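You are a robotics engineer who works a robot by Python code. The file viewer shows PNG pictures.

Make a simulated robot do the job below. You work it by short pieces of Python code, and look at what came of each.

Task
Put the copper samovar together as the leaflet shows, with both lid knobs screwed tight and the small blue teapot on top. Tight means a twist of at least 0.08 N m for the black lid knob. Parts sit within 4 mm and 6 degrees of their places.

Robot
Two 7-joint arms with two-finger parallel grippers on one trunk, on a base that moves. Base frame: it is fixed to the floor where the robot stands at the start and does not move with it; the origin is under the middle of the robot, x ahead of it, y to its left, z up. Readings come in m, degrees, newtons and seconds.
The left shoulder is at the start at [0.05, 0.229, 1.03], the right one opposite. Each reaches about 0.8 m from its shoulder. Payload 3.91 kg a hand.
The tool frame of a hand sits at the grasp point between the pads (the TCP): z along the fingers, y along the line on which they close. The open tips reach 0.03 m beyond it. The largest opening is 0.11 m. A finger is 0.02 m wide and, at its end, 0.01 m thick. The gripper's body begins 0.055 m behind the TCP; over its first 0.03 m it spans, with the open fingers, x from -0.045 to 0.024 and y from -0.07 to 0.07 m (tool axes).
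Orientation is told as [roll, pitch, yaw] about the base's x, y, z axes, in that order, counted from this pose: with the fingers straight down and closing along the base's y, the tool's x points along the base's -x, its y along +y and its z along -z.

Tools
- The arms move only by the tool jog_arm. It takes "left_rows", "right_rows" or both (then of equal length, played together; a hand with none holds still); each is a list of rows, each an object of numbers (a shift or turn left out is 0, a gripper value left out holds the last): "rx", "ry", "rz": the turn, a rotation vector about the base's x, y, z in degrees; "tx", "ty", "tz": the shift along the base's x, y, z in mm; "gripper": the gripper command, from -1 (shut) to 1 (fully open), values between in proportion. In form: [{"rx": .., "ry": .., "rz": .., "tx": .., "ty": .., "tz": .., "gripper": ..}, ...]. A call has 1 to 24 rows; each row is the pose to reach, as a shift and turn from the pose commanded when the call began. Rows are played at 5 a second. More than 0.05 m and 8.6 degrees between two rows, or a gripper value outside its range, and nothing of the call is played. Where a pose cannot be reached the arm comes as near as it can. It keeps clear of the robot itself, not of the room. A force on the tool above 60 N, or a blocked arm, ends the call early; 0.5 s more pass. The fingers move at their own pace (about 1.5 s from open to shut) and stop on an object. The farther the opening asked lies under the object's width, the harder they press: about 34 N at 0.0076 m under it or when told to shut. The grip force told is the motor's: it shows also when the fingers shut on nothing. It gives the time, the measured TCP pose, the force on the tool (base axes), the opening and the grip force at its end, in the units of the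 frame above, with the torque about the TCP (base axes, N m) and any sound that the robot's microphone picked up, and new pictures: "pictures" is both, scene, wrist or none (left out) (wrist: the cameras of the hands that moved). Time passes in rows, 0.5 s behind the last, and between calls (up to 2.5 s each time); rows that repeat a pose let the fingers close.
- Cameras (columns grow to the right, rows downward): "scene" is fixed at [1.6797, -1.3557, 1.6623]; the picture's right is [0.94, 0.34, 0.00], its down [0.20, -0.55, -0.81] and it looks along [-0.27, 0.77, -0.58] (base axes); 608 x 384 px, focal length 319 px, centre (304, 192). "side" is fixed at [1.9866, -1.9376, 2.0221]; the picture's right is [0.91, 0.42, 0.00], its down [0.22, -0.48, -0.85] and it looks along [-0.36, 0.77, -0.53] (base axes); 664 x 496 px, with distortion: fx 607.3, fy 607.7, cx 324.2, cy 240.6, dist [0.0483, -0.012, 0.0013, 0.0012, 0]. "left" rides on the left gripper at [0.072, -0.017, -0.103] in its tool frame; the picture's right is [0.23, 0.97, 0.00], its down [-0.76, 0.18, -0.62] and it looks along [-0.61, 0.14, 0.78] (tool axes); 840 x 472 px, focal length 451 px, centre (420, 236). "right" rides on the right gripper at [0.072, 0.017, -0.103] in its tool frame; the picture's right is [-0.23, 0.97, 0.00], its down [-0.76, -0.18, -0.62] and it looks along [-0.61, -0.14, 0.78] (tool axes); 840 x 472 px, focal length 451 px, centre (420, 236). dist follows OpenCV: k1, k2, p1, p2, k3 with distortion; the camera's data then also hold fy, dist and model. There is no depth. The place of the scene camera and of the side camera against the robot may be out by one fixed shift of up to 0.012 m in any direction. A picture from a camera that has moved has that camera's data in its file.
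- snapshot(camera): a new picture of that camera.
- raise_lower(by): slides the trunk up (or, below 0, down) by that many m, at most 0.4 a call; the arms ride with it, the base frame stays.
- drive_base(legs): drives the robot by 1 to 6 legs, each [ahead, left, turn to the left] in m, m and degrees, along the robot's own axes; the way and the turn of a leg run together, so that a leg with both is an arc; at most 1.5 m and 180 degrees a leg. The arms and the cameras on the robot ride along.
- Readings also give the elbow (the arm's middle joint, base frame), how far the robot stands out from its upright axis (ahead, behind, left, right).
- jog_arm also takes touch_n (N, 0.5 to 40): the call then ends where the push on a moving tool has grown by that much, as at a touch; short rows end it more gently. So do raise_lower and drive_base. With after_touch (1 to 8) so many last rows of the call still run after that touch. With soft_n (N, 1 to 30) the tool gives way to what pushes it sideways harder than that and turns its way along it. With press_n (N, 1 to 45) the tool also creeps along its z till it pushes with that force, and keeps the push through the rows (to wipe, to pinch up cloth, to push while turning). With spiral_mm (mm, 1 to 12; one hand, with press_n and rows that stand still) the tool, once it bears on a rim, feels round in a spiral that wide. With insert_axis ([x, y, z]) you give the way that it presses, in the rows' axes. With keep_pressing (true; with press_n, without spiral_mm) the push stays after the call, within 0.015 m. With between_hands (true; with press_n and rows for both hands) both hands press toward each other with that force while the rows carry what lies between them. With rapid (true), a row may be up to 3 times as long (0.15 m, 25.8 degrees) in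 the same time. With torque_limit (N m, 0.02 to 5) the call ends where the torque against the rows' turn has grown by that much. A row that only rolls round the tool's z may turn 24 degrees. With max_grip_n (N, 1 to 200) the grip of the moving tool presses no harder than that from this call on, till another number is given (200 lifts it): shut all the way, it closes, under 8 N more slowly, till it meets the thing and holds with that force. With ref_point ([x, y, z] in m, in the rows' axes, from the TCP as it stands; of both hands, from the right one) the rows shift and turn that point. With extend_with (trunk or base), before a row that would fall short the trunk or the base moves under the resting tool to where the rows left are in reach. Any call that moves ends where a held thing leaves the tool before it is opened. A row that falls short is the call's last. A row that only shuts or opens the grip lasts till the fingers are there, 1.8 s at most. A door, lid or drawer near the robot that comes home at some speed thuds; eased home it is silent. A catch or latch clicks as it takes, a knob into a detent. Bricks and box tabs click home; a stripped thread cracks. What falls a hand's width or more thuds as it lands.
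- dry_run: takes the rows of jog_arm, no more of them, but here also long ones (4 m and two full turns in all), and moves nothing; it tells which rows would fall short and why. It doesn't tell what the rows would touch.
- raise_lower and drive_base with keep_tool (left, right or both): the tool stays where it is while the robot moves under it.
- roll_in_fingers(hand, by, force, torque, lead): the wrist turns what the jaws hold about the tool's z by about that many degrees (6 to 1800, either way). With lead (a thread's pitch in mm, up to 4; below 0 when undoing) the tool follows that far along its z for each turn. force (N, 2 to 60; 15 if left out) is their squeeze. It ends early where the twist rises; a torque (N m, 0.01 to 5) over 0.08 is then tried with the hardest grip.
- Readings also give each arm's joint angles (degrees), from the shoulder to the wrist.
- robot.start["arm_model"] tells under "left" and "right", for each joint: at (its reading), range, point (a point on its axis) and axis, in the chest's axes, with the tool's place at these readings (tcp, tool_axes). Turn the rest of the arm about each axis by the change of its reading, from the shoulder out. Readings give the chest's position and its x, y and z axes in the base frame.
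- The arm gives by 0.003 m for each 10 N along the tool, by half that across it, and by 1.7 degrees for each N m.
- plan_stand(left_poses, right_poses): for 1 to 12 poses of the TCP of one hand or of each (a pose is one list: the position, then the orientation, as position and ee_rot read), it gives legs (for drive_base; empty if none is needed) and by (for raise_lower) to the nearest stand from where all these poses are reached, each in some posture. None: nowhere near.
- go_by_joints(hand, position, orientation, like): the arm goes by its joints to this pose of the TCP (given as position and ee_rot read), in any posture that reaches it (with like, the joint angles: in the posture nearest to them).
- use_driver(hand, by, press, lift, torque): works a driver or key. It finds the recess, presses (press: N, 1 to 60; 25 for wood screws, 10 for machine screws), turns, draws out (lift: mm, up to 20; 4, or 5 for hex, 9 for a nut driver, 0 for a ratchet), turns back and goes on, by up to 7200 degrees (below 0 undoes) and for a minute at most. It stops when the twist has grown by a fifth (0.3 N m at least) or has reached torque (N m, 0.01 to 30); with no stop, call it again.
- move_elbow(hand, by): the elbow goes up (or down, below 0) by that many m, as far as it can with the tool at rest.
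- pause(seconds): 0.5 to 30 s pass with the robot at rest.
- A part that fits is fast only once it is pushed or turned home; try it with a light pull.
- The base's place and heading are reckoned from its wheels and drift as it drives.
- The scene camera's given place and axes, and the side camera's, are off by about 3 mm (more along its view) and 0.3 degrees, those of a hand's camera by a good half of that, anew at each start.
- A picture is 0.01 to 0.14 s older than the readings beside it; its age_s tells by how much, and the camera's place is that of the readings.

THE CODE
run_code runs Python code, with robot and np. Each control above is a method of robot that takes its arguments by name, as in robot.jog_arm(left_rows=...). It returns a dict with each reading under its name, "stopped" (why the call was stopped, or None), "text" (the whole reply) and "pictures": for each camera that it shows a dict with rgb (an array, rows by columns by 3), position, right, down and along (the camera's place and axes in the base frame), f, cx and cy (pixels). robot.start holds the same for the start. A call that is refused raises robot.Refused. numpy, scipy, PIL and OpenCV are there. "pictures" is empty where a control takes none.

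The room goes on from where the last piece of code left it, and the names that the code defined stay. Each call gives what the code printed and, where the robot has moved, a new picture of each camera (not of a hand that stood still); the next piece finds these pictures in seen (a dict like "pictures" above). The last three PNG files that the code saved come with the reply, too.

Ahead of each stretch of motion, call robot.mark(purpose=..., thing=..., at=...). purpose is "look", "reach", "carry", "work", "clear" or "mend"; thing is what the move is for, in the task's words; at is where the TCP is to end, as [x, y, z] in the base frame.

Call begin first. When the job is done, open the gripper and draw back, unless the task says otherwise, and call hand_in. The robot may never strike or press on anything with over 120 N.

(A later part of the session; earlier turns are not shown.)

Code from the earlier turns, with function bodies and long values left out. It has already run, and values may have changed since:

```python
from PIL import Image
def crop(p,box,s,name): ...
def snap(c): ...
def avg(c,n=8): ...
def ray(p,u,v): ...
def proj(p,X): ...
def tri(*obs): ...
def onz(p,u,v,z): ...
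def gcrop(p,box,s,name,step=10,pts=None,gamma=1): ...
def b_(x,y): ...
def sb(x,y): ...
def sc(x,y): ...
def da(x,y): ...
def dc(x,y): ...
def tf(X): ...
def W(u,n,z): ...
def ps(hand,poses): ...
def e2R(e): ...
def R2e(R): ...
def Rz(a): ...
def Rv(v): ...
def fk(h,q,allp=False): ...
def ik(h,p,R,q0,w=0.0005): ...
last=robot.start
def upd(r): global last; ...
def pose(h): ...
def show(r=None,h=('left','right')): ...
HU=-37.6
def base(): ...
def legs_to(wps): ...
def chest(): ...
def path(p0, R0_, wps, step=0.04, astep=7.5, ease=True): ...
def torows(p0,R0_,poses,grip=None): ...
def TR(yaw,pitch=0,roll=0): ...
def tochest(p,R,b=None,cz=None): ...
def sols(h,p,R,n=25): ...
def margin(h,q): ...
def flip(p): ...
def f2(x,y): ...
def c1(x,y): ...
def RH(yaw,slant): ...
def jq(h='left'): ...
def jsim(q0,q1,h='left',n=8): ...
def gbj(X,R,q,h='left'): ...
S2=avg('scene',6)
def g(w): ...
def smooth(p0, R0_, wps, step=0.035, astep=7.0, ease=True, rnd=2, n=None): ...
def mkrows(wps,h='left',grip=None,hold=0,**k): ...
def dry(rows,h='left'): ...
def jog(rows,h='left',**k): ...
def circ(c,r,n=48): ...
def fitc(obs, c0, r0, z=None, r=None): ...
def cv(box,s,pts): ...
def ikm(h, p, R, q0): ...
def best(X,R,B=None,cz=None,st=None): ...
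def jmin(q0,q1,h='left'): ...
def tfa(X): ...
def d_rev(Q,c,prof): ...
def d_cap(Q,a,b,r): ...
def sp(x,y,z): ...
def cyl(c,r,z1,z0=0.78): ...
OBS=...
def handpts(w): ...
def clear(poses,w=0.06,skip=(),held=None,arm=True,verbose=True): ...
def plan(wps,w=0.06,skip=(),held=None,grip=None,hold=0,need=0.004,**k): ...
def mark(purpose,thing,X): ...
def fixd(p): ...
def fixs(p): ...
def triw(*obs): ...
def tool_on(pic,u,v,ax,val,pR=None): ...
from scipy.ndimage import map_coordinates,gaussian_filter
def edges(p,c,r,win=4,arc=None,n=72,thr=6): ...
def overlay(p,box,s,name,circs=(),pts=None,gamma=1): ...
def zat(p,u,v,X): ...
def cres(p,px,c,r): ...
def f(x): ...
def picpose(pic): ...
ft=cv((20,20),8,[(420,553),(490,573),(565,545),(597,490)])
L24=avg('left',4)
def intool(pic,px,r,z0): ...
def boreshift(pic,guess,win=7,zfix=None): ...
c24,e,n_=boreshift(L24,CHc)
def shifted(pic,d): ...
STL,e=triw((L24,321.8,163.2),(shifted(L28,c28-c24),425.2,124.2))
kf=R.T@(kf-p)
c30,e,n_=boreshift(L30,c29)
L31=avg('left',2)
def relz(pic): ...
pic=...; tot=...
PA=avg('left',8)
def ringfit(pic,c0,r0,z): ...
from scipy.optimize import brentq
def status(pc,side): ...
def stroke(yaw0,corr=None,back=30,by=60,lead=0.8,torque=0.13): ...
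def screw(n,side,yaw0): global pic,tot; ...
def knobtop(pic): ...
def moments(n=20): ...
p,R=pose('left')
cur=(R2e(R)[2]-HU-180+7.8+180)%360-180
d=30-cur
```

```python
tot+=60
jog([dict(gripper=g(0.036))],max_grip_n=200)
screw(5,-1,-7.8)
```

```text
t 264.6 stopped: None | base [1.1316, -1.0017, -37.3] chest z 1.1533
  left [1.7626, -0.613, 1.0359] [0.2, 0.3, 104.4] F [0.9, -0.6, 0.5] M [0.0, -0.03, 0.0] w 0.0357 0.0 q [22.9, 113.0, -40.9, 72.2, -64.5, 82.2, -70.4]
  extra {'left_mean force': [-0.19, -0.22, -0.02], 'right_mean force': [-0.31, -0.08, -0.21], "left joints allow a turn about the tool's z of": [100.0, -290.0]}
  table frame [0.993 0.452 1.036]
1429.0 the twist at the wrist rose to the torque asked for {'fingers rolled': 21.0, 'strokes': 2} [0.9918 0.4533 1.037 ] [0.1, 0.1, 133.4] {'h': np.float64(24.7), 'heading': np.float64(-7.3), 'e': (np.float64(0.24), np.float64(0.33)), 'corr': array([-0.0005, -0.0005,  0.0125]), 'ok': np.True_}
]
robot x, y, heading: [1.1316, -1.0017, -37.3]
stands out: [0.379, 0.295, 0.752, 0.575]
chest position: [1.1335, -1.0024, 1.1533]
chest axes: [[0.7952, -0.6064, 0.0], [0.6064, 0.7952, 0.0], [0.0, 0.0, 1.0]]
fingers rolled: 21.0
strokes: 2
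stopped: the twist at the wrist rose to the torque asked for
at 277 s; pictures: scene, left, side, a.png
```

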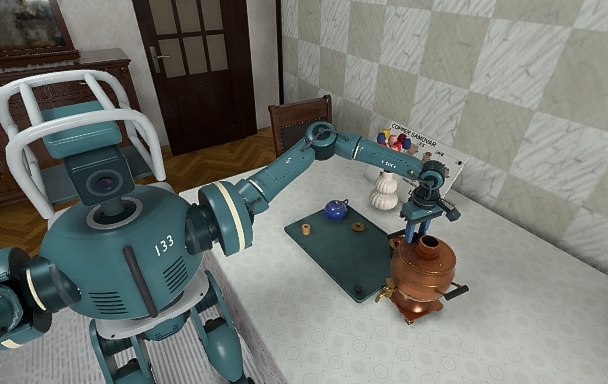

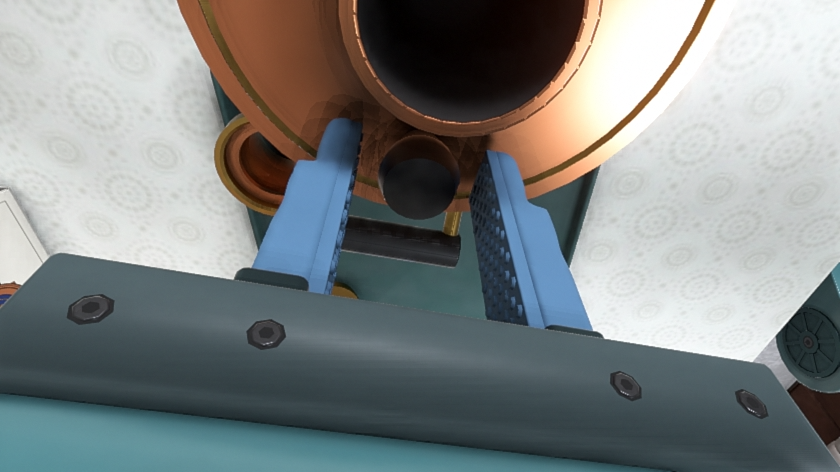

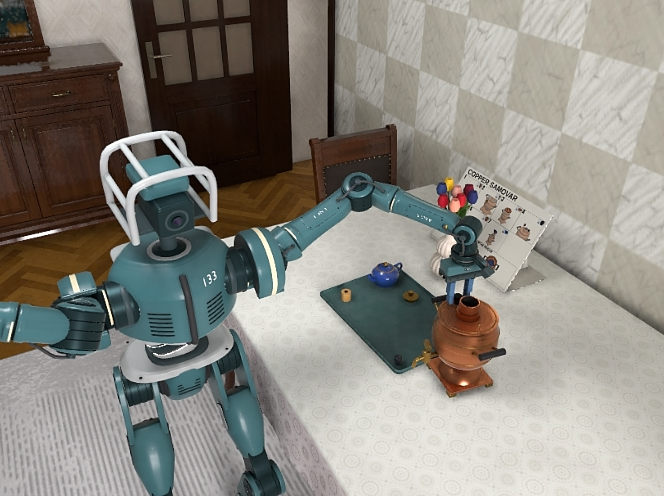

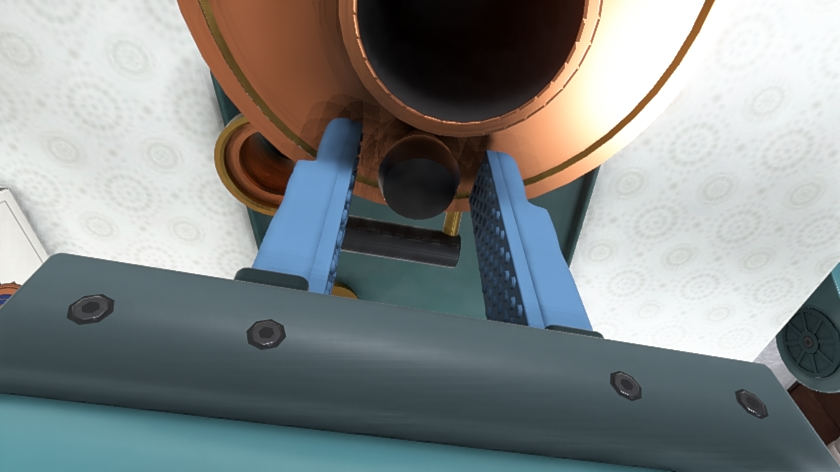

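```python
OBS['knobL']=lambda Q:d_rev(Q,sp(-.0545,0,0)[:2],[(.008,.998),(.0125,1.01),(.0125,1.022)])
def cl_at(X,R,w,skip=()):
    Q=tfa(X+handpts(w)@R.T);return min((round(float(f(Q).min()),3),k) for k,f in OBS.items() if k not in skip)
K2=W(0.932,0.318,0.808)
for yaw in range(-100,200,15):
    R=RH(yaw,90);q,e,a=best(K2+[0,0,.015],R,st=[np.array([39,108,-85,108,-88,43,np.clip(yaw,-160,160)])])
    print(yaw,[cl_at(np.r_[K2[:2],z],R,.04,('table','k2')) for z in (.823,.85,.88,.92,.96)],np.round(q))
```

```text
-100 [(0.013, 'keyin'), (0.012, 'keyin'), (0.011, 'keyin'), (0.016, 'body'), (0.029, 'body')] [  39.  111.  -85.  109.  -86.   44. -104.]
-85 [(0.004, 'body'), (0.001, 'body'), (0.001, 'body'), (0.005, 'body'), (0.02, 'body')] [ 39. 111. -85. 109. -86.  44. -89.]
-70 [(0.002, 'body'), (-0.001, 'body'), (-0.001, 'body'), (0.003, 'body'), (0.019, 'body')] [ 39. 111. -85. 109. -86.  44. -74.]
-55 [(0.009, 'body'), (0.007, 'body'), (0.007, 'body'), (0.01, 'body'), (0.024, 'body')] [ 39. 111. -85. 109. -86.  44. -59.]
-40 [(0.014, 'body'), (0.012, 'body'), (0.012, 'body'), (0.015, 'body'), (0.028, 'body')] [ 39. 111. -85. 109. -86.  44. -44.]
-25 [(0.01, 'body'), (0.008, 'body'), (0.008, 'body'), (0.011, 'body'), (0.025, 'body')] [ 39. 111. -85. 109. -86.  44. -29.]
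-10 [(-0.002, 'keyin'), (-0.003, 'keyin'), (0.01, 'body'), (0.014, 'body'), (0.027, 'body')] [ 39. 111. -85. 109. -86.  44. -14.]
5 [(-0.003, 'body'), (-0.003, 'body'), (-0.003, 'body'), (0.01, 'body'), (0.036, 'body')] [ 39. 111. -85. 109. -86.  44.   1.]
20 [(-0.018, 'body'), (-0.018, 'body'), (-0.017, 'body'), (0.006, 'body'), (0.046, 'body')] [ 39. 111. -85. 109. -86.  44.  16.]
35 [(-0.018, 'body'), (-0.018, 'body'), (-0.017, 'body'), (0.006, 'body'), (0.046, 'body')] [ 39. 111. -85. 109. -86.  44.  31.]
50 [(-0.013, 'body'), (-0.013, 'body'), (-0.012, 'body'), (0.006, 'body'), (0.043, 'knobL')] [ 39. 111. -85. 109. -86.  44.  46.]
65 [(-0.007, 'body'), (-0.007, 'body'), (-0.007, 'body'), (0.007, 'body'), (0.046, 'body')] [ 39. 111. -85. 109. -86.  44.  61.]
80 [(0.01, 'body'), (0.002, 'handles'), (0.002, 'handles'), (0.022, 'body'), (0.048, 'body')] [ 39. 111. -85. 109. -86.  44.  76.]
95 [(0.015, 'tap'), (0.005, 'handles'), (0.006, 'handles'), (0.021, 'body'), (0.034, 'body')] [ 39. 111. -85. 109. -86.  44.  91.]
110 [(0.005, 'tap'), (0.01, 'body'), (0.01, 'body'), (0.013, 'body'), (0.026, 'body')] [ 39. 111. -85. 109. -86.  44. 106.]
125 [(0.004, 'tap'), (0.008, 'body'), (0.008, 'body'), (0.011, 'body'), (0.025, 'body')] [ 39. 111. -85. 109. -86.  44. 121.]
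140 [(0.008, 'keyin'), (0.006, 'keyin'), (0.004, 'keyin'), (0.015, 'body'), (0.028, 'body')] [ 39. 111. -85. 109. -86.  44. 136.]
155 [(0.007, 'body'), (0.005, 'body'), (0.005, 'body'), (0.008, 'body'), (0.023, 'body')] [ 21. 112. -73. 109. -80.  37. 150.]
170 [(0.001, 'body'), (-0.002, 'body'), (-0.002, 'body'), (0.003, 'body'), (0.019, 'body')] [  2. 116. -62. 109. -71.  29. 161.]
185 [(0.005, 'body'), (0.003, 'body'), (0.003, 'body'), (0.006, 'body'), (0.021, 'body')] [-23. 124. -51. 109. -38.  16. 153.]
at 277 s; pictures: none, as the robot has not moved
```

```python
p,R=pose('left');RK2=RH(-37,90);Xh=W(0.927,0.313,0.868)
wps=[(p+[0,0,.042],R),(W(0.935,0.37,1.055),RH(-25,90)),(W(0.912,0.303,0.98),RK2),(Xh+[0,0,.03],RK2),(Xh,RK2)]
rows=plan(wps,w=0.04,grip=g(0.042),step=0.026,need=0.004)
if rows:
    mark('reach','second lid knob',K2+[0,0,.015]);jog(rows);L32=avg('left',4)
    overlay(L32,(360,50,490,170),8,'a.png',[(K2,.0112)],gamma=.6)
```

```text
clearance {'body': (0.011, 1), 'handles': (0.023, 16), 'k2': (0.03, 16), 'keyin': (0.03, 16), 'knobL': (0.008, 2)} q end [ 34. 118. -77. 113. -80.  46. -43.]
16 rows: every row is in reach
t 281.0 stopped: None | base [1.1316, -1.0017, -37.3] chest z 1.1533
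  left [1.6255, -0.6842, 0.8668] [0.1, 0.0, 105.3] F [0.6, 0.6, -0.1] M [0.03, 0.02, 0.05] w 0.0425 0.0 q [33.0, 118.0, -76.2, 113.2, -79.5, 46.0, -43.0]
  extra {"left joints allow a turn about the tool's z of": [130.0, -320.0]}
  table frame [0.928 0.312 0.867]
at 281 s; pictures: scene, left, side, a.png
```

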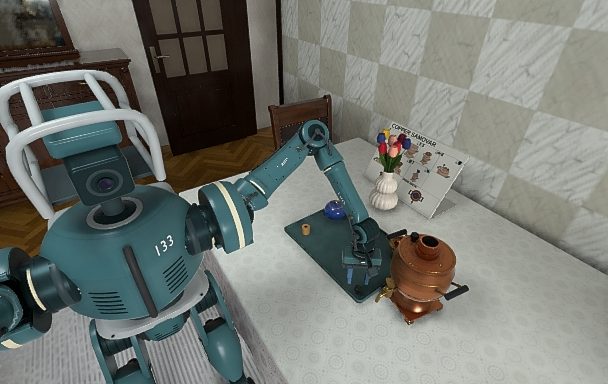

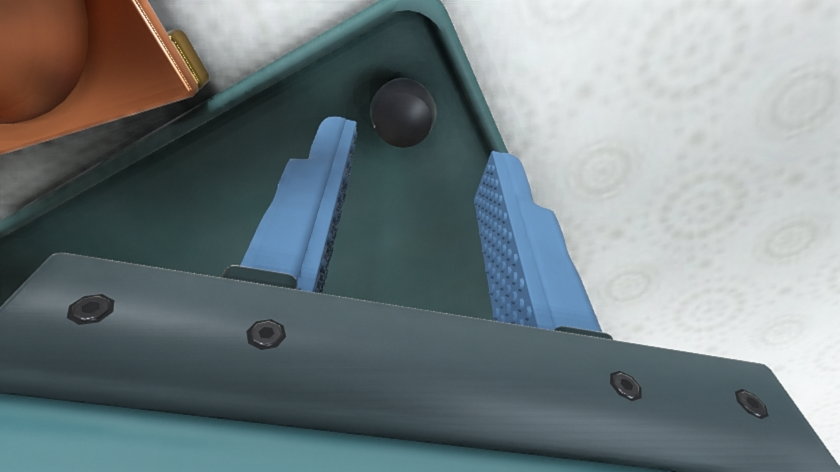

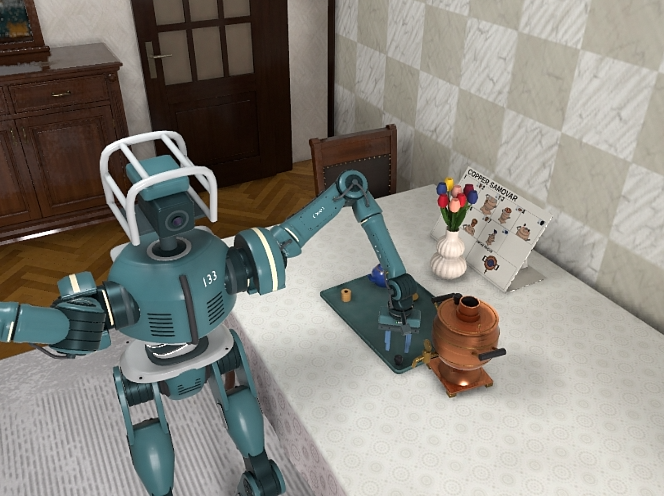

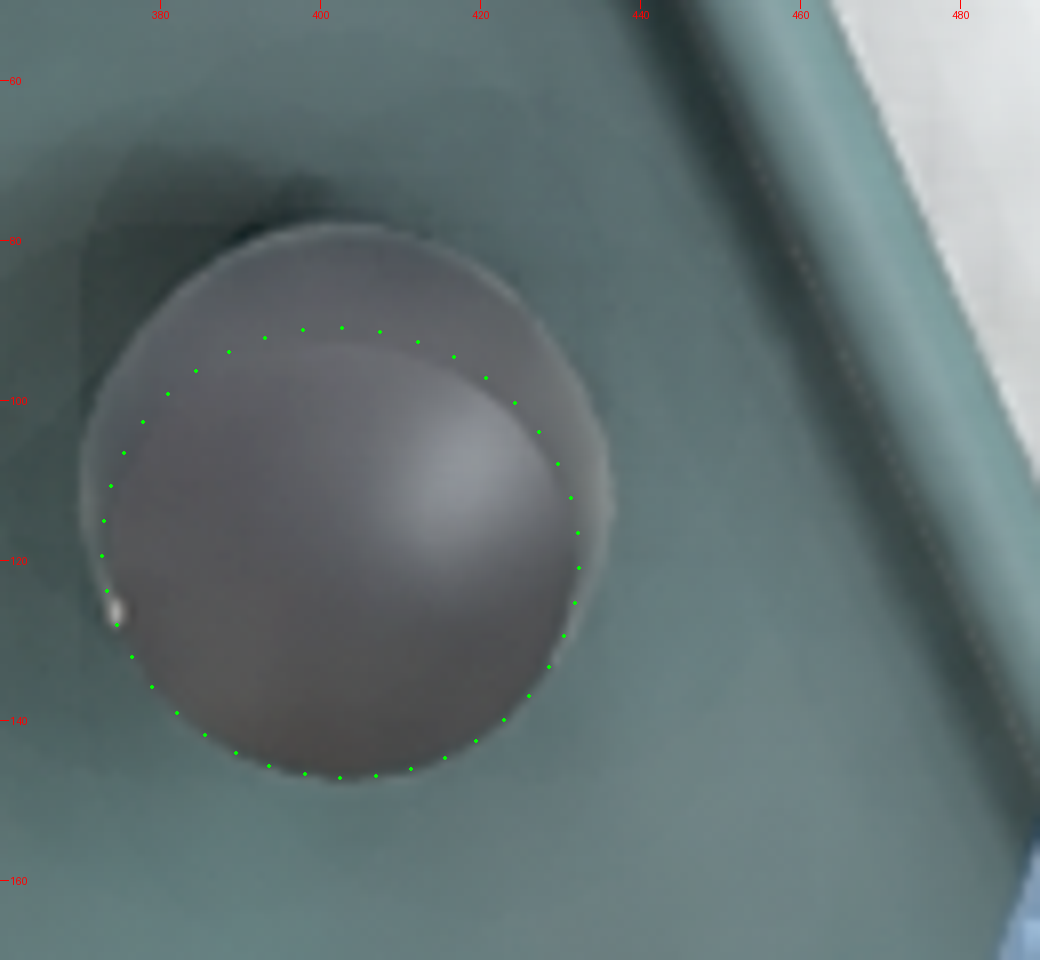

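```python
k32=cv((360,50),8,[(104,560),(577,570),(335,342),(350,781),(175,405),(500,400),(520,715),(180,715)])
K2b,r_,e=fitc([(L32,k32)],K2,.011,z=0.808);print(tfa(K2b),r_,e)
print('rim',tfa(onz(L32,472,80,.794)),tfa(onz(L32,464,80,.794)))
Xk=np.r_[K2b[:2],0.826]
rows=plan([(Xk+[0,0,.016],RK2),(Xk,RK2)],w=0.036,grip=g(0.036),skip=('k2',),step=0.011,hold=1)
if rows:
    mark('reach','second lid knob',Xk);jog(rows);L33=avg('left',3);c,t,e=knobtop(L33);print(t,e)
    overlay(L33,(330,100,510,240),6,'a.png',[(c,.01115)],gamma=.6)
```

```text
[[0.9316 0.3181 0.808 ]] 0.011044247490947784 0.2321063047579415
rim [[0.9306 0.2895 0.794 ]] [[0.9318 0.2924 0.794 ]]
clearance {'table': (0.011, 6), 'body': (0.012, 5), 'handles': (0.025, 3), 'tap': (0.029, 6), 'keyin': (0.027, 3)} q end [ 31. 112. -79. 109. -83.  42. -41.]
7 rows: every row is in reach
t 282.5 stopped: None | base [1.1316, -1.0017, -37.3] chest z 1.1533
  left [1.6328, -0.6793, 0.8269] [0.0, 0.0, 105.3] F [0.2, 0.0, -0.7] M [-0.06, 0.0, 0.02] w 0.0357 0.0 q [30.9, 112.0, -78.7, 108.6, -82.4, 41.8, -41.8]
  extra {"left joints allow a turn about the tool's z of": [130.0, -330.0]}
  table frame [0.931 0.32  0.827]
[-0.0004  0.0011  0.0191] 0.3728542131862774
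at 283 s; pictures: scene, left, side, a.png
```

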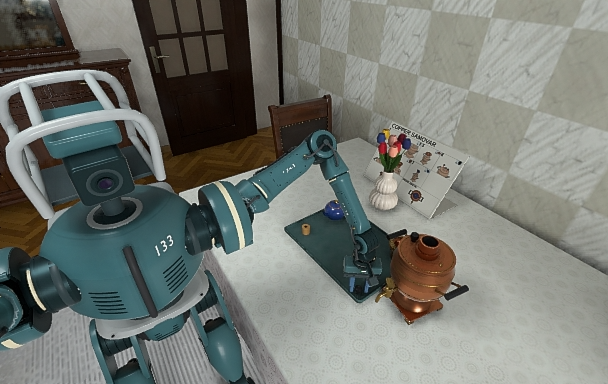

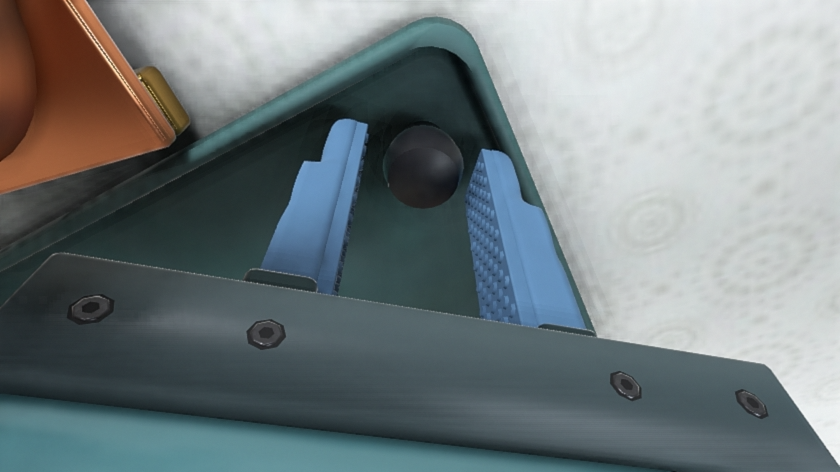

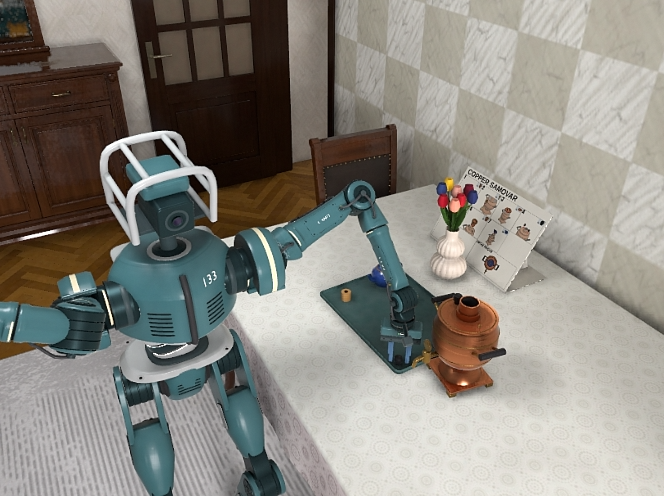

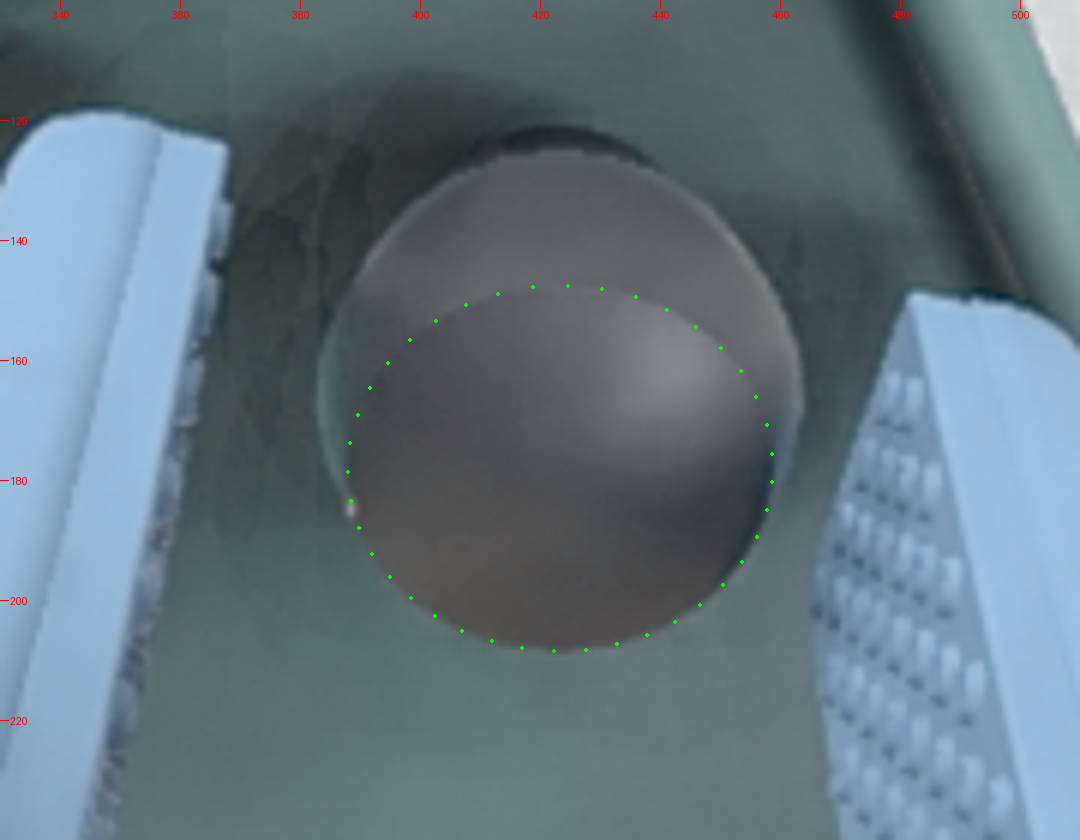

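```python
p,R=pose('left');d=R@np.array([t[0],t[1],0])*800
rw=dict(tx=float(d[0]),ty=float(d[1]),tz=-2.5)
mark('reach','second lid knob',p)
jog([dict(rw,gripper=g(0.031)),dict(rw,gripper=g(0.031))]+[dict(rw,gripper=g(0.016))]*4)
L34=avg('left',3);c,kt2,e=knobtop(L34);print(kt2,e)
OBS.pop('k2')
heldN=np.array([[.0125*np.cos(t_),.0125*np.sin(t_),z] for t_ in np.arange(8)*np.pi/4 for z in(.026,.041)])
p,R=pose('left');RS=RH(-8,90);Xh=W(1.0995,0.4405,1.074)
wps=[(p+[0,0,.03],R),(W(0.915,0.302,0.90),R),(W(0.92,0.305,1.01),R),(W(0.98,0.34,1.07),RH(-25,90)),(W(1.085,0.395,1.08),RH(-10,90)),(Xh,RS)]
if 0.022<last['left_grip_width']<0.027:
  rows=plan(wps,w=0.025,held=heldN,skip=('table',),step=0.027,need=0.006,hold=1)
  if rows:
    mark('carry','second lid knob',W(1.0995,0.4405,1.042));jog(rows);L35=avg('left',4)
    gcrop(L35,(250,0,590,300),3.4,'a.png',step=20,gamma=.8)
```

```text
t 284.2 stopped: None | base [1.1316, -1.0017, -37.3] chest z 1.1533
  left [1.6326, -0.6802, 0.8238] [0.0, 0.0, 105.3] F [0.5, 0.5, -0.8] M [0.01, 0.01, -0.01] w 0.0236 27.6 q [30.7, 111.7, -78.8, 108.6, -82.8, 41.4, -41.4]
  extra {'left_mean force': [-0.01, 0.15, 0.21], 'right_mean force': [0.26, 0.12, 0.13], "left joints allow a turn about the tool's z of": [130.0, -210.0]}
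  table frame [0.931 0.319 0.824]
[-0.0002 -0.0001  0.0162] 0.7110001886210313
clearance {'body': (0.011, 1), 'handles': (0.022, 3), 'tap': (0.029, 1), 'keyin': (0.027, 2)} q end [-24. 119.  -4.  53. -50.  84. -42.]
20 rows: every row is in reach
t 288.6 stopped: None | base [1.1316, -1.0017, -37.3] chest z 1.1539
  left [1.8381, -0.6868, 1.0735] [-0.1, -0.1, 134.8] F [-0.2, 0.1, -0.3] M [0.01, -0.03, 0.0] w 0.0236 28.0 q [-23.9, 116.8, 0.6, 53.3, -55.4, 86.0, -40.1]
  extra {"left joints allow a turn about the tool's z of": [130.0, -240.0]}
  table frame [1.098 0.439 1.074]
at 289 s; pictures: scene, left, side, a.png
```

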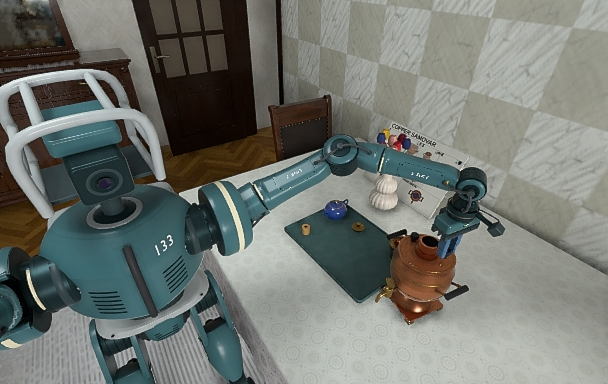

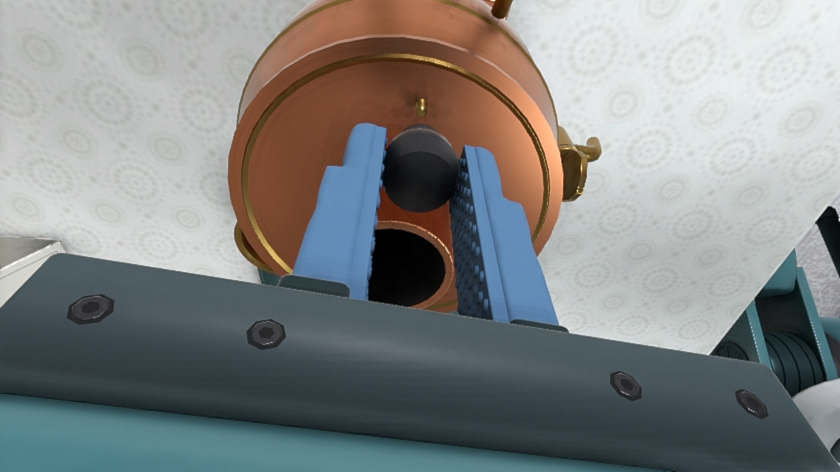

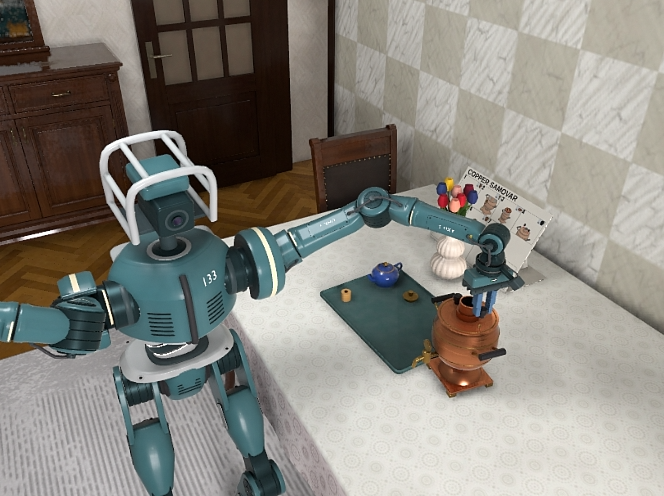

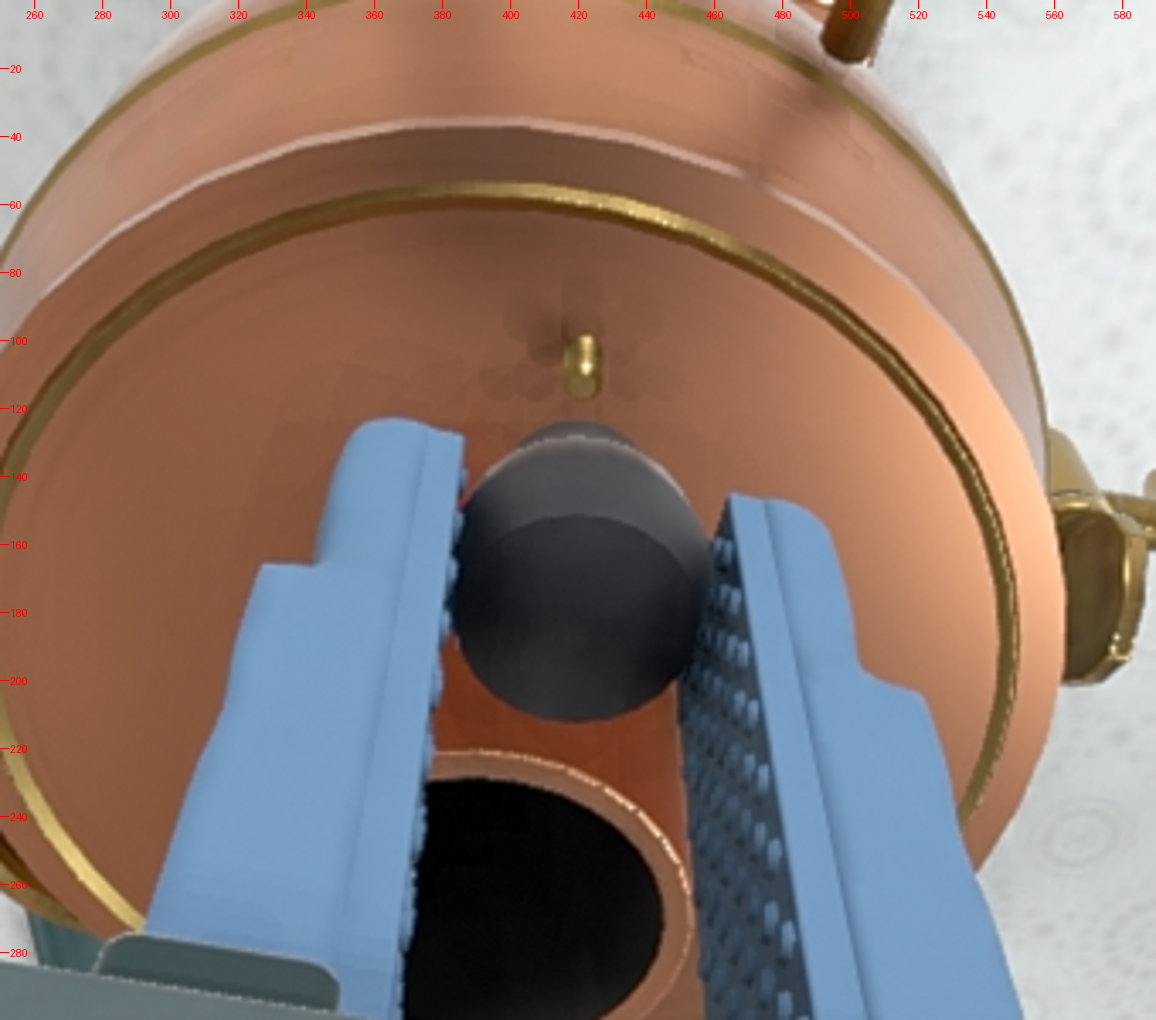

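```python
def brass(p,c,r,win=9,n=180):
    im=p['rgb'].astype(float)+1;y=(im[...,1]-im[...,2])/(im[...,0]-im[...,2]+12);y=gaussian_filter(y,.7);out=[]
    A=proj(p,circ(c,r,n));Tn=np.roll(A,-1,0)-np.roll(A,1,0)
    for a,t in zip(A,Tn):
        if not(12<a[0]<828 and 12<a[1]<255): continue
        nn=np.array([t[1],-t[0]])/np.linalg.norm(t);s=np.arange(-win,win+.1,.25);Q=a+s[:,None]*nn-.5
        v=map_coordinates(y,[Q[:,1],Q[:,0]],order=1);rb=map_coordinates(im[...,0]-im[...,2],[Q[:,1],Q[:,0]],order=1)
        if rb.min()<12: continue
        b=np.percentile(v,25);m=v.max()
        if m-b<0.12: continue
        w=np.clip(v-(b+m)/2,0,None)>0
        if w[0] or w[-1]: continue
        out.append(tuple(a+s[w].mean()*nn))
    return out
def brassfit(p,c0,r=None,z=None):
    c=np.array(c0);rr=r or 0.0715
    for w in (12,8):
        px=brass(p,c,rr,w);c,rr,e=fitc([(p,px)],c,rr,r=r,z=z)
    return c,rr,e,len(px)
b24,RB,e,n_=brassfit(L24,np.r_[c24[:2],.998],z=c24[2]-.0435);print(tfa(b24),RB,e,n_,'stud over ring',STL[2]-b24[2])
dzs=STL[2]-b24[2]
b35,_,e,n_=brassfit(L35,b24,r=RB);print(tfa(b35),e,n_)
S2=onz(L35,421.2,113.3,b35[2]+dzs);S2rel=S2-b35;print(tfa(S2),np.linalg.norm(S2rel[:2]),np.degrees(np.arctan2(*S2rel[[1,0]]))-HU, np.linalg.norm((STL-b24)[:2]))
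c,kt2,e=knobtop(L35);print(kt2,e)
p,R=picpose(L35);ft=[(406,129),(412,125),(420,123.5),(428,125),(435,129.5)];kf,b,e=fitc([(L35,ft)],p+R@[0,0,.039],.0078,z=p[2]-kt2[2]-.023,r=.0078);kf=R.T@(kf-p);print(kf,e)
kax2=np.array([(kf[0]+kt2[0])/2,(kf[1]+kt2[1])/2,kt2[2]+.023])
d=S2-(p+R@kax2);print(d*1000)
overlay(L35,(220,0,590,300),3.2,'a.png',[(b35,RB),(S2,.0017)],gamma=.8)
```

```text
code82:3: RuntimeWarning: divide by zero encountered in divide
  im=p['rgb'].astype(float)+1;y=(im[...,1]-im[...,2])/(im[...,0]-im[...,2]+12);y=gaussian_filter(y,.7);out=[]
code82:3: RuntimeWarning: invalid value encountered in divide
  im=p['rgb'].astype(float)+1;y=(im[...,1]-im[...,2])/(im[...,0]-im[...,2]+12);y=gaussian_filter(y,.7);out=[]
code82:14: RuntimeWarning: Mean of empty slice.
  out.append(tuple(a+s[w].mean()*nn))
numpy/_core/_methods.py:144: RuntimeWarning: invalid value encountered in scalar divide
  ret = ret.dtype.type(ret / rcount)
code82:12: RuntimeWarning: invalid value encountered in subtract
  w=np.clip(v-(b+m)/2,0,None)>0
Traceback (most recent call last):
  File "code82", line 21, in <module>
    b24,RB,e,n_=brassfit(L24,np.r_[c24[:2],.998],z=c24[2]-.0435);print(tfa(b24),RB,e,n_,'stud over ring',STL[2]-b24[2])
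                ~~~~~~~~^^^^^^^^^^^^^^^^^^^^^^^^^^^^^^^^^^^^^^^^
  File "code82", line 19, in brassfit
    px=brass(p,c,rr,w);c,rr,e=fitc([(p,px)],c,rr,r=r,z=z)
                              ~~~~^^^^^^^^^^^^^^^^^^^^^^^
  File "code27", line 14, in fitc
    s=least_squares(f,np.r_[c0,r0],x_scale=1e-3,loss='soft_l1');c,zz,rr=un(s.x)
ValueError: Residuals are not finite in the initial point.
at 289 s; pictures: none, as the robot has not moved
```

```python
def brass(p,c,r,win=9,n=180):
    im=p['rgb'].astype(float)+1;y=(im[...,1]-im[...,2])/(np.maximum(im[...,0]-im[...,2],0)+12);y=gaussian_filter(y,.7);out=[]
    A=proj(p,circ(c,r,n));Tn=np.roll(A,-1,0)-np.roll(A,1,0)
    for a,t in zip(A,Tn):
        if not(12<a[0]<828 and 12<a[1]<255): continue
        nn=np.array([t[1],-t[0]])/np.linalg.norm(t);s=np.arange(-win,win+.1,.25);Q=a+s[:,None]*nn-.5
        v=map_coordinates(y,[Q[:,1],Q[:,0]],order=1);rb=map_coordinates(im[...,0]-im[...,2],[Q[:,1],Q[:,0]],order=1)
        if rb.min()<12: continue
        b=np.percentile(v,25);m=v.max()
        if m-b<0.12: continue
        w=v>(b+m)/2
        if w[0] or w[-1]: continue
        out.append(tuple(a+s[w].mean()*nn))
    return out
b24,RB,e,n_=brassfit(L24,np.r_[c24[:2],.998],z=c24[2]-.0435);print(tfa(b24),RB,e,n_,'stud over ring',STL[2]-b24[2])
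dzs=STL[2]-b24[2]
b35,_,e,n_=brassfit(L35,b24,r=RB);print(tfa(b35),e,n_)
S2=onz(L35,421.2,113.3,b35[2]+dzs);S2rel=S2-b35;print(tfa(S2),np.linalg.norm(S2rel[:2]),np.degrees(np.arctan2(*S2rel[[1,0]]))-HU, np.linalg.norm((STL-b24)[:2]))
c,kt2,e=knobtop(L35);print(kt2,e)
p,R=picpose(L35);ft=[(406,129),(412,125),(420,123.5),(428,125),(435,129.5)];kf,b,e=fitc([(L35,ft)],p+R@[0,0,.039],.0078,z=p[2]-kt2[2]-.023,r=.0078);kf=R.T@(kf-p);print(kf,e)
kax2=np.array([(kf[0]+kt2[0])/2,(kf[1]+kt2[1])/2,kt2[2]+.023])
d=S2-(p+R@kax2);print(d*1000)
overlay(L35,(220,0,590,300),3.2,'a.png',[(b35,RB),(S2,.0017)],gamma=.8)
```

```text
[[1.0471 0.448  0.9978]] 0.07143473640471236 0.15420206389635632 55 stud over ring 0.007990814722456219
[[1.0463 0.4473 0.9974]] 0.4593484507672458 106
[[1.0993 0.4406 1.0054]] 0.053420700864595605 -7.270116789163566 0.05468538346668555
[-0.0005 -0.0001  0.0165] 0.7078686927765137
[ 0.001  -0.0003  0.0395] 0.2878078072097523
[ -0.015   -0.5197 -27.642 ]
at 289 s; pictures: a.png
```

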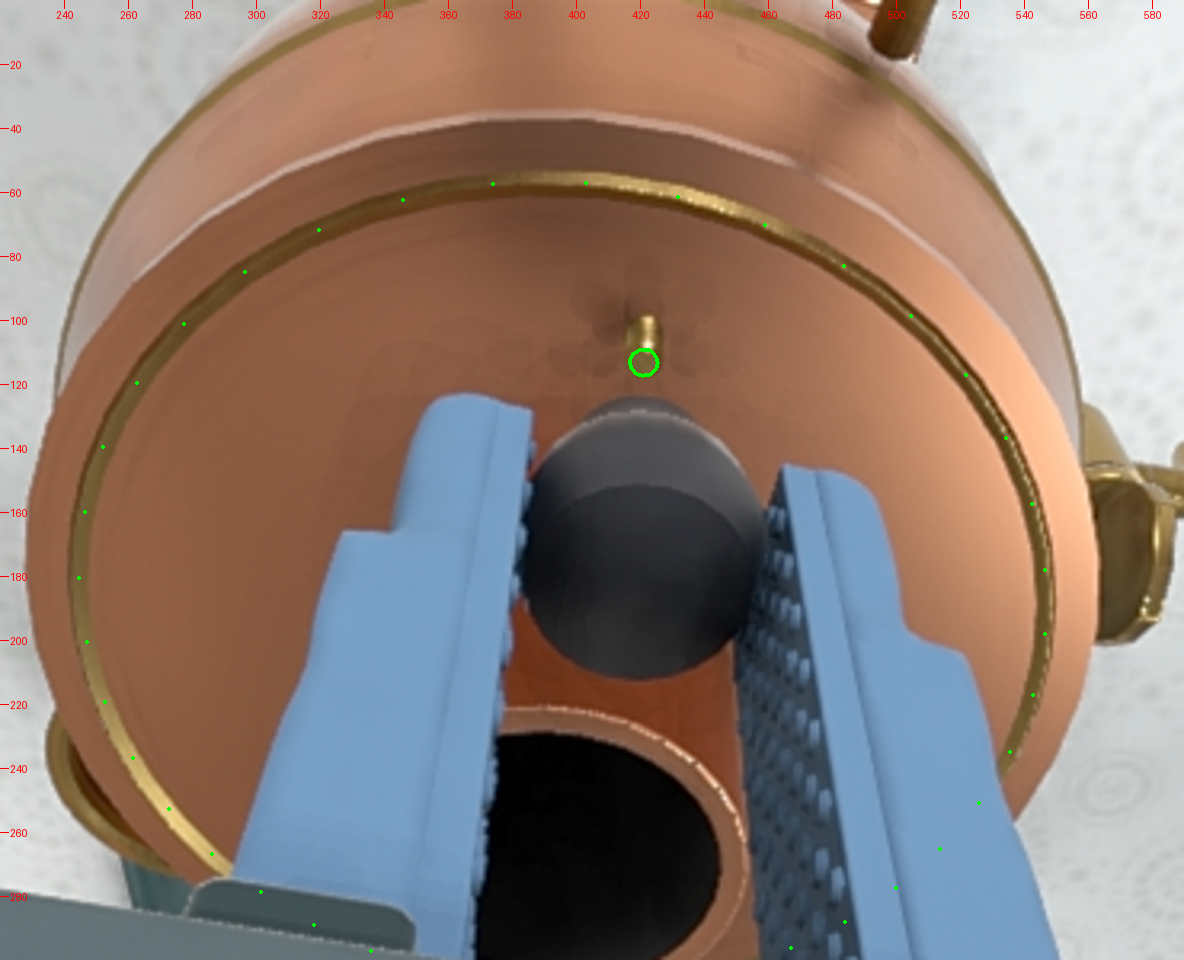

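```python
z=brentq(lambda z:np.linalg.norm((onz(L35,421.2,113.3,z)-b35)[:2])-0.054,1.0,1.02);S2=onz(L35,421.2,113.3,z);S2rel=S2-b35;print(S2rel)
d=S2-(p+R@kax2);dx,dy,dz=[float(v*1000) for v in d]
mark('carry','second lid knob',np.r_[S2[:2],1.042])
jog([dict(tx=dx*f,ty=dy*f,tz=(dz+3.5)*z) for f,z in[(.7,.25),(1,.55),(1,.85),(1,1),(1,1)]])
L36=avg('left',3);b36,_,e,n_=brassfit(L36,b35,r=RB);p,R=picpose(L36);d=(b36+S2rel)-(p+R@kax2);print(tfa(b36),e,n_,'left to go',d*1000)
if e<.7 and np.linalg.norm(d[:2])<.004 and d[2]<0:
    dx,dy=float(d[0]*900),float(d[1]*900)
    mark('work','second lid knob',np.r_[S2[:2],1.038])
    jog([dict(tx=dx,ty=dy,tz=0),dict(tx=dx,ty=dy,tz=-.5)]+[dict(tx=dx,ty=dy,tz=-1.5-1.3*i) for i in range(12)],touch_n=3.0)
    L37=avg('left',3);b37,_,e,n_=brassfit(L37,b36,r=RB);p,R=picpose(L37);d=(b37+S2rel)-(p+R@kax2);print(tfa(b37),e,n_,'stud top minus knob foot',d*1000)
```

```text
[ 0.0384 -0.038   0.0094]
t 289.9 stopped: None | base [1.1316, -1.0017, -37.3] chest z 1.1539
  left [1.8389, -0.688, 1.0513] [-0.1, -0.1, 134.8] F [-0.7, -0.6, -0.7] M [0.04, -0.01, 0.02] w 0.0236 28.2 q [-25.2, 115.4, 0.4, 54.9, -55.8, 83.1, -39.3]
  extra {"left joints allow a turn about the tool's z of": [130.0, -240.0]}
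  table frame [1.099 0.439 1.051]
[[1.0457 0.4455 0.9985]] 0.5122517028165301 96 left to go [-0.3515 -0.1585 -3.2328]
t 292.1 stopped: stopped in row 8 (left hand): the force on the tool changed by as much as was asked; the commanded pose now lies on the row's line, as far along as the tool got | base [1.1316, -1.0017, -37.3] chest z 1.1539
  left [1.8396, -0.6886, 1.0471] [-0.1, -0.1, 134.8] F [-0.6, 0.0, -1.2] M [-0.03, 0.01, -0.02] w 0.0236 27.7 q [-25.2, 115.1, 0.2, 55.5, -56.0, 82.5, -39.0]
  extra {"left joints allow a turn about the tool's z of": [130.0, -240.0], 'stopped in row 8 (left hand)': "the force on the tool changed by as much as was asked; the commanded pose now lies on the row's line, as far along as the tool got"}
  table frame [1.1   0.439 1.047]
[[1.0464 0.4458 0.9969]] 0.5140362547468296 93 stud top minus knob foot [0.4389 0.2238 1.1966]
at 292 s; pictures: scene, left, side
```

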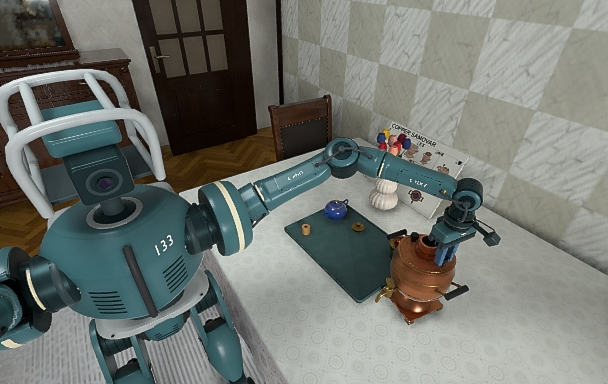

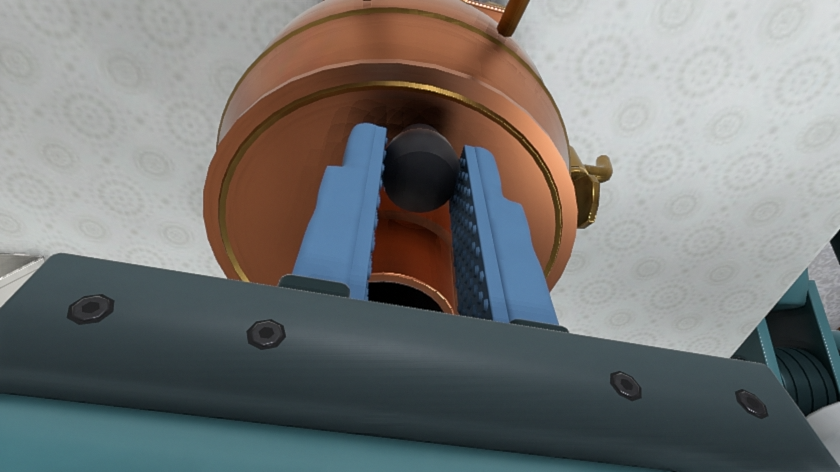

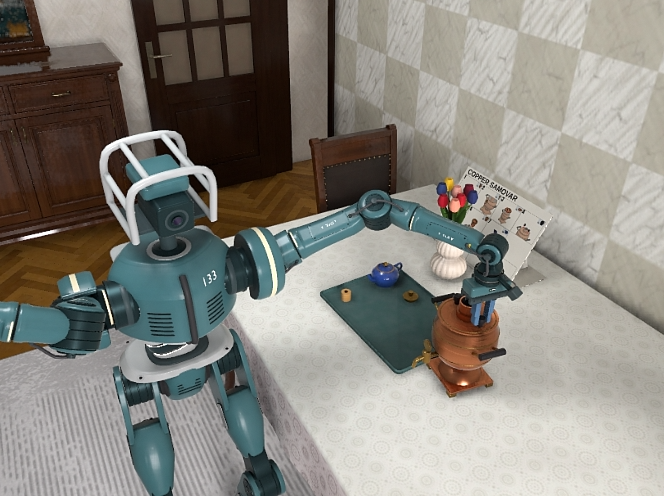

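```python
mark('work','second lid knob',np.r_[S2[:2],1.041])
r=jog([dict()]*3,press_n=5,spiral_mm=2.5);print(r['text'][-400:])
L38=avg('left',3);b38,_,e,n_=brassfit(L38,b37,r=RB);p,R=picpose(L38);c,kt3,e3=knobtop(L38);d=(b38+S2rel)-(p+R@kax2);print(tfa(b38),e,n_,'stud top minus knob foot',d*1000,'knob in tool',kt3,e3)
```

```text
t 300.8 stopped: stopped in row 3 (left hand): it sank and bears again, or is held from two sides; the commanded pose is now the measured one | base [1.1317, -1.0016, -37.3] chest z 1.1538
  left [1.8381, -0.6836, 1.0415] [-0.2, 0.3, 134.6] F [1.0, 0.2, 2.4] M [0.01, 0.03, 0.01] w 0.0236 28.0 q [-24.1, 114.3, -0.7, 56.1, -56.5, 81.7, -39.3]
  extra {'left_mean force': [-0.22, 0.69, 4.56], 'right_mean force': [-0.07, -0.04, -0.05], "left joints allow a turn about the tool's z of": [130.0, -240.0], 'the left tool went since the first touch': [-0.0014, 0.0036, -0.0001], 'stopped in row 3 (left hand)': 'it sank and bears again, or is held from two sides; the commanded pose is now the measured one'}
  table frame [1.096 0.442 1.042]
-0.0001]
trunk travel left (down, up): [-0.374, 0.129]
robot x, y, heading: [1.1317, -1.0016, -37.3]
stands out: [0.469, 0.295, 0.739, 0.576]
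chest position: [1.1324, -1.0033, 1.1538]
chest axes: [[0.7953, -0.6062, -0.0001], [0.6062, 0.7953, 0.0004], [-0.0002, -0.0004, 1.0]]
stopped in row 3 (left hand): it sank and bears again, or is held from two sides; the commanded pose is now the measured one
[[1.0434 0.449  0.9995]] 0.5529005540498546 91 stud top minus knob foot [-0.1366 -1.2354  6.0979] knob in tool [-0.0006 -0.0001  0.0166] 0.6737930075518466
at 301 s; pictures: scene, left, side
```

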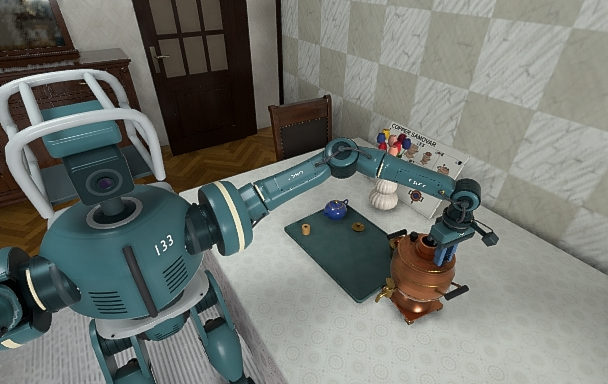

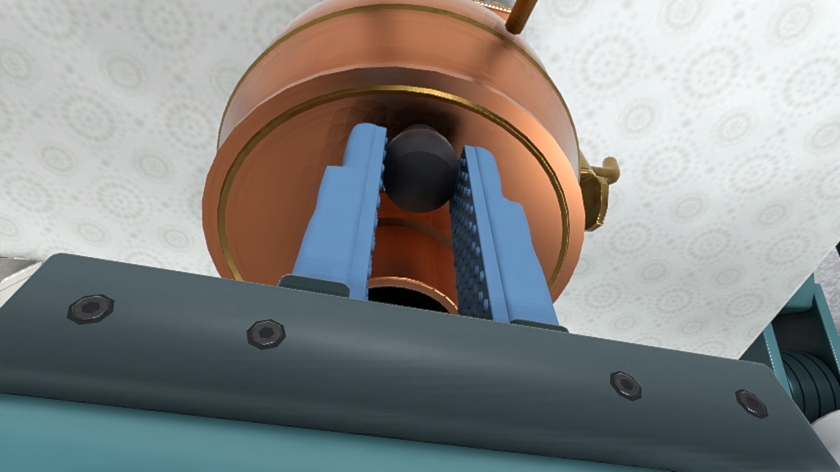

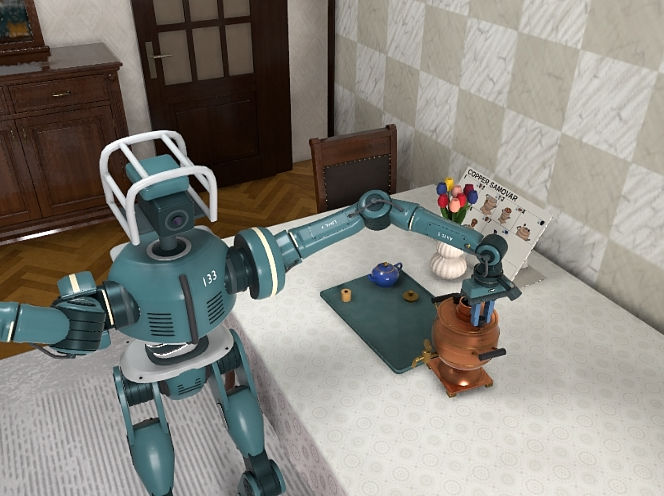

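```python
def status(pc,side):
    c,_,e,n_=brassfit(pc,b38,r=RB);k,t,e2=knobtop(pc);px=proj(pc,k)
    try: z=brentq(lambda z:np.linalg.norm((onz(pc,*px,z)-c)[:2])-0.054,1.0,1.06)
    except Exception: z=k[2]
    hs=(k[2]-c[2])*1000;k=onz(pc,*px,z);hd=np.degrees(np.arctan2(*((k-c)*side)[[1,0]]))-HU
    want=c+side*0.054*np.r_[np.cos(np.radians(HU-7.6)),np.sin(np.radians(HU-7.6)),0]
    w=want-k;w[2]=0;w*=min(1,0.0008/max(np.linalg.norm(w),1e-9))
    p,R=picpose(pc);tt=R.T@(k+w-p)
    return dict(h=round(float(z-c[2])*1000,1),hs=round(float(hs),1),heading=round(float(hd),1),e=(round(float(e),2),round(float(e2),2)),corr=tt,ok=bool(e<.8 and e2<.9 and np.linalg.norm(tt[:2])<.004))
PL=pic;print('left knob tight',status(PL,-1),'left at start',status(L31,-1));print('right now',status(L38,1))
mark('work','second lid knob',pose('left')[0])
r=upd(robot.roll_in_fingers(hand='left',by=28,force=15,torque=0.13,lead=0.8));show(h='left');tot=r.get('fingers rolled',0)
L39=avg('left',3);print(status(L39,1))
if not r['stopped']: screw(1,1,-7.8)
```

```text
left knob tight {'h': 25.3, 'hs': 22.2, 'heading': -7.5, 'e': (0.2, 0.33), 'corr': array([ 0.0004, -0.0006,  0.0111]), 'ok': True} left at start {'h': 28.3, 'hs': 26.1, 'heading': -7.6, 'e': (0.21, 0.47), 'corr': array([ 0.0018, -0.0006,  0.0114]), 'ok': True}
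right now {'h': 28.9, 'hs': 26.1, 'heading': -5.9, 'e': (0.55, 0.67), 'corr': array([0.0012, 0.0003, 0.0138]), 'ok': True}
t 305.2 stopped: None | base [1.1316, -1.0017, -37.3] chest z 1.1539
  left [1.8374, -0.6828, 1.0411] [-0.3, 0.4, 106.8] F [-0.3, 0.2, 0.0] M [-0.03, 0.0, 0.0] w 0.038 0.1 q [-23.6, 112.5, 2.0, 56.3, -59.6, 83.0, -66.2]
  extra {'left_mean force': [0.32, -0.04, 0.52], 'right_mean force': [0.4, -0.18, -0.1], 'fingers rolled': 28.0, 'strokes': 1}
{'h': 28.8, 'hs': 25.2, 'heading': -6.7, 'e': (0.49, 0.54), 'corr': array([ 0.0027, -0.0002,  0.0119]), 'ok': True}
88.0 None {'fingers rolled': 60.0, 'strokes': 1} [1.0978 0.4405 1.0407] [-0.3, -0.1, 104.4] {'h': 28.5, 'hs': 24.4, 'heading': -7.0, 'e': (0.38, 0.47), 'corr': array([ 0.0016, -0.0002,  0.0115]), 'ok': True}
at 313 s; pictures: scene, left, side, a.png
```

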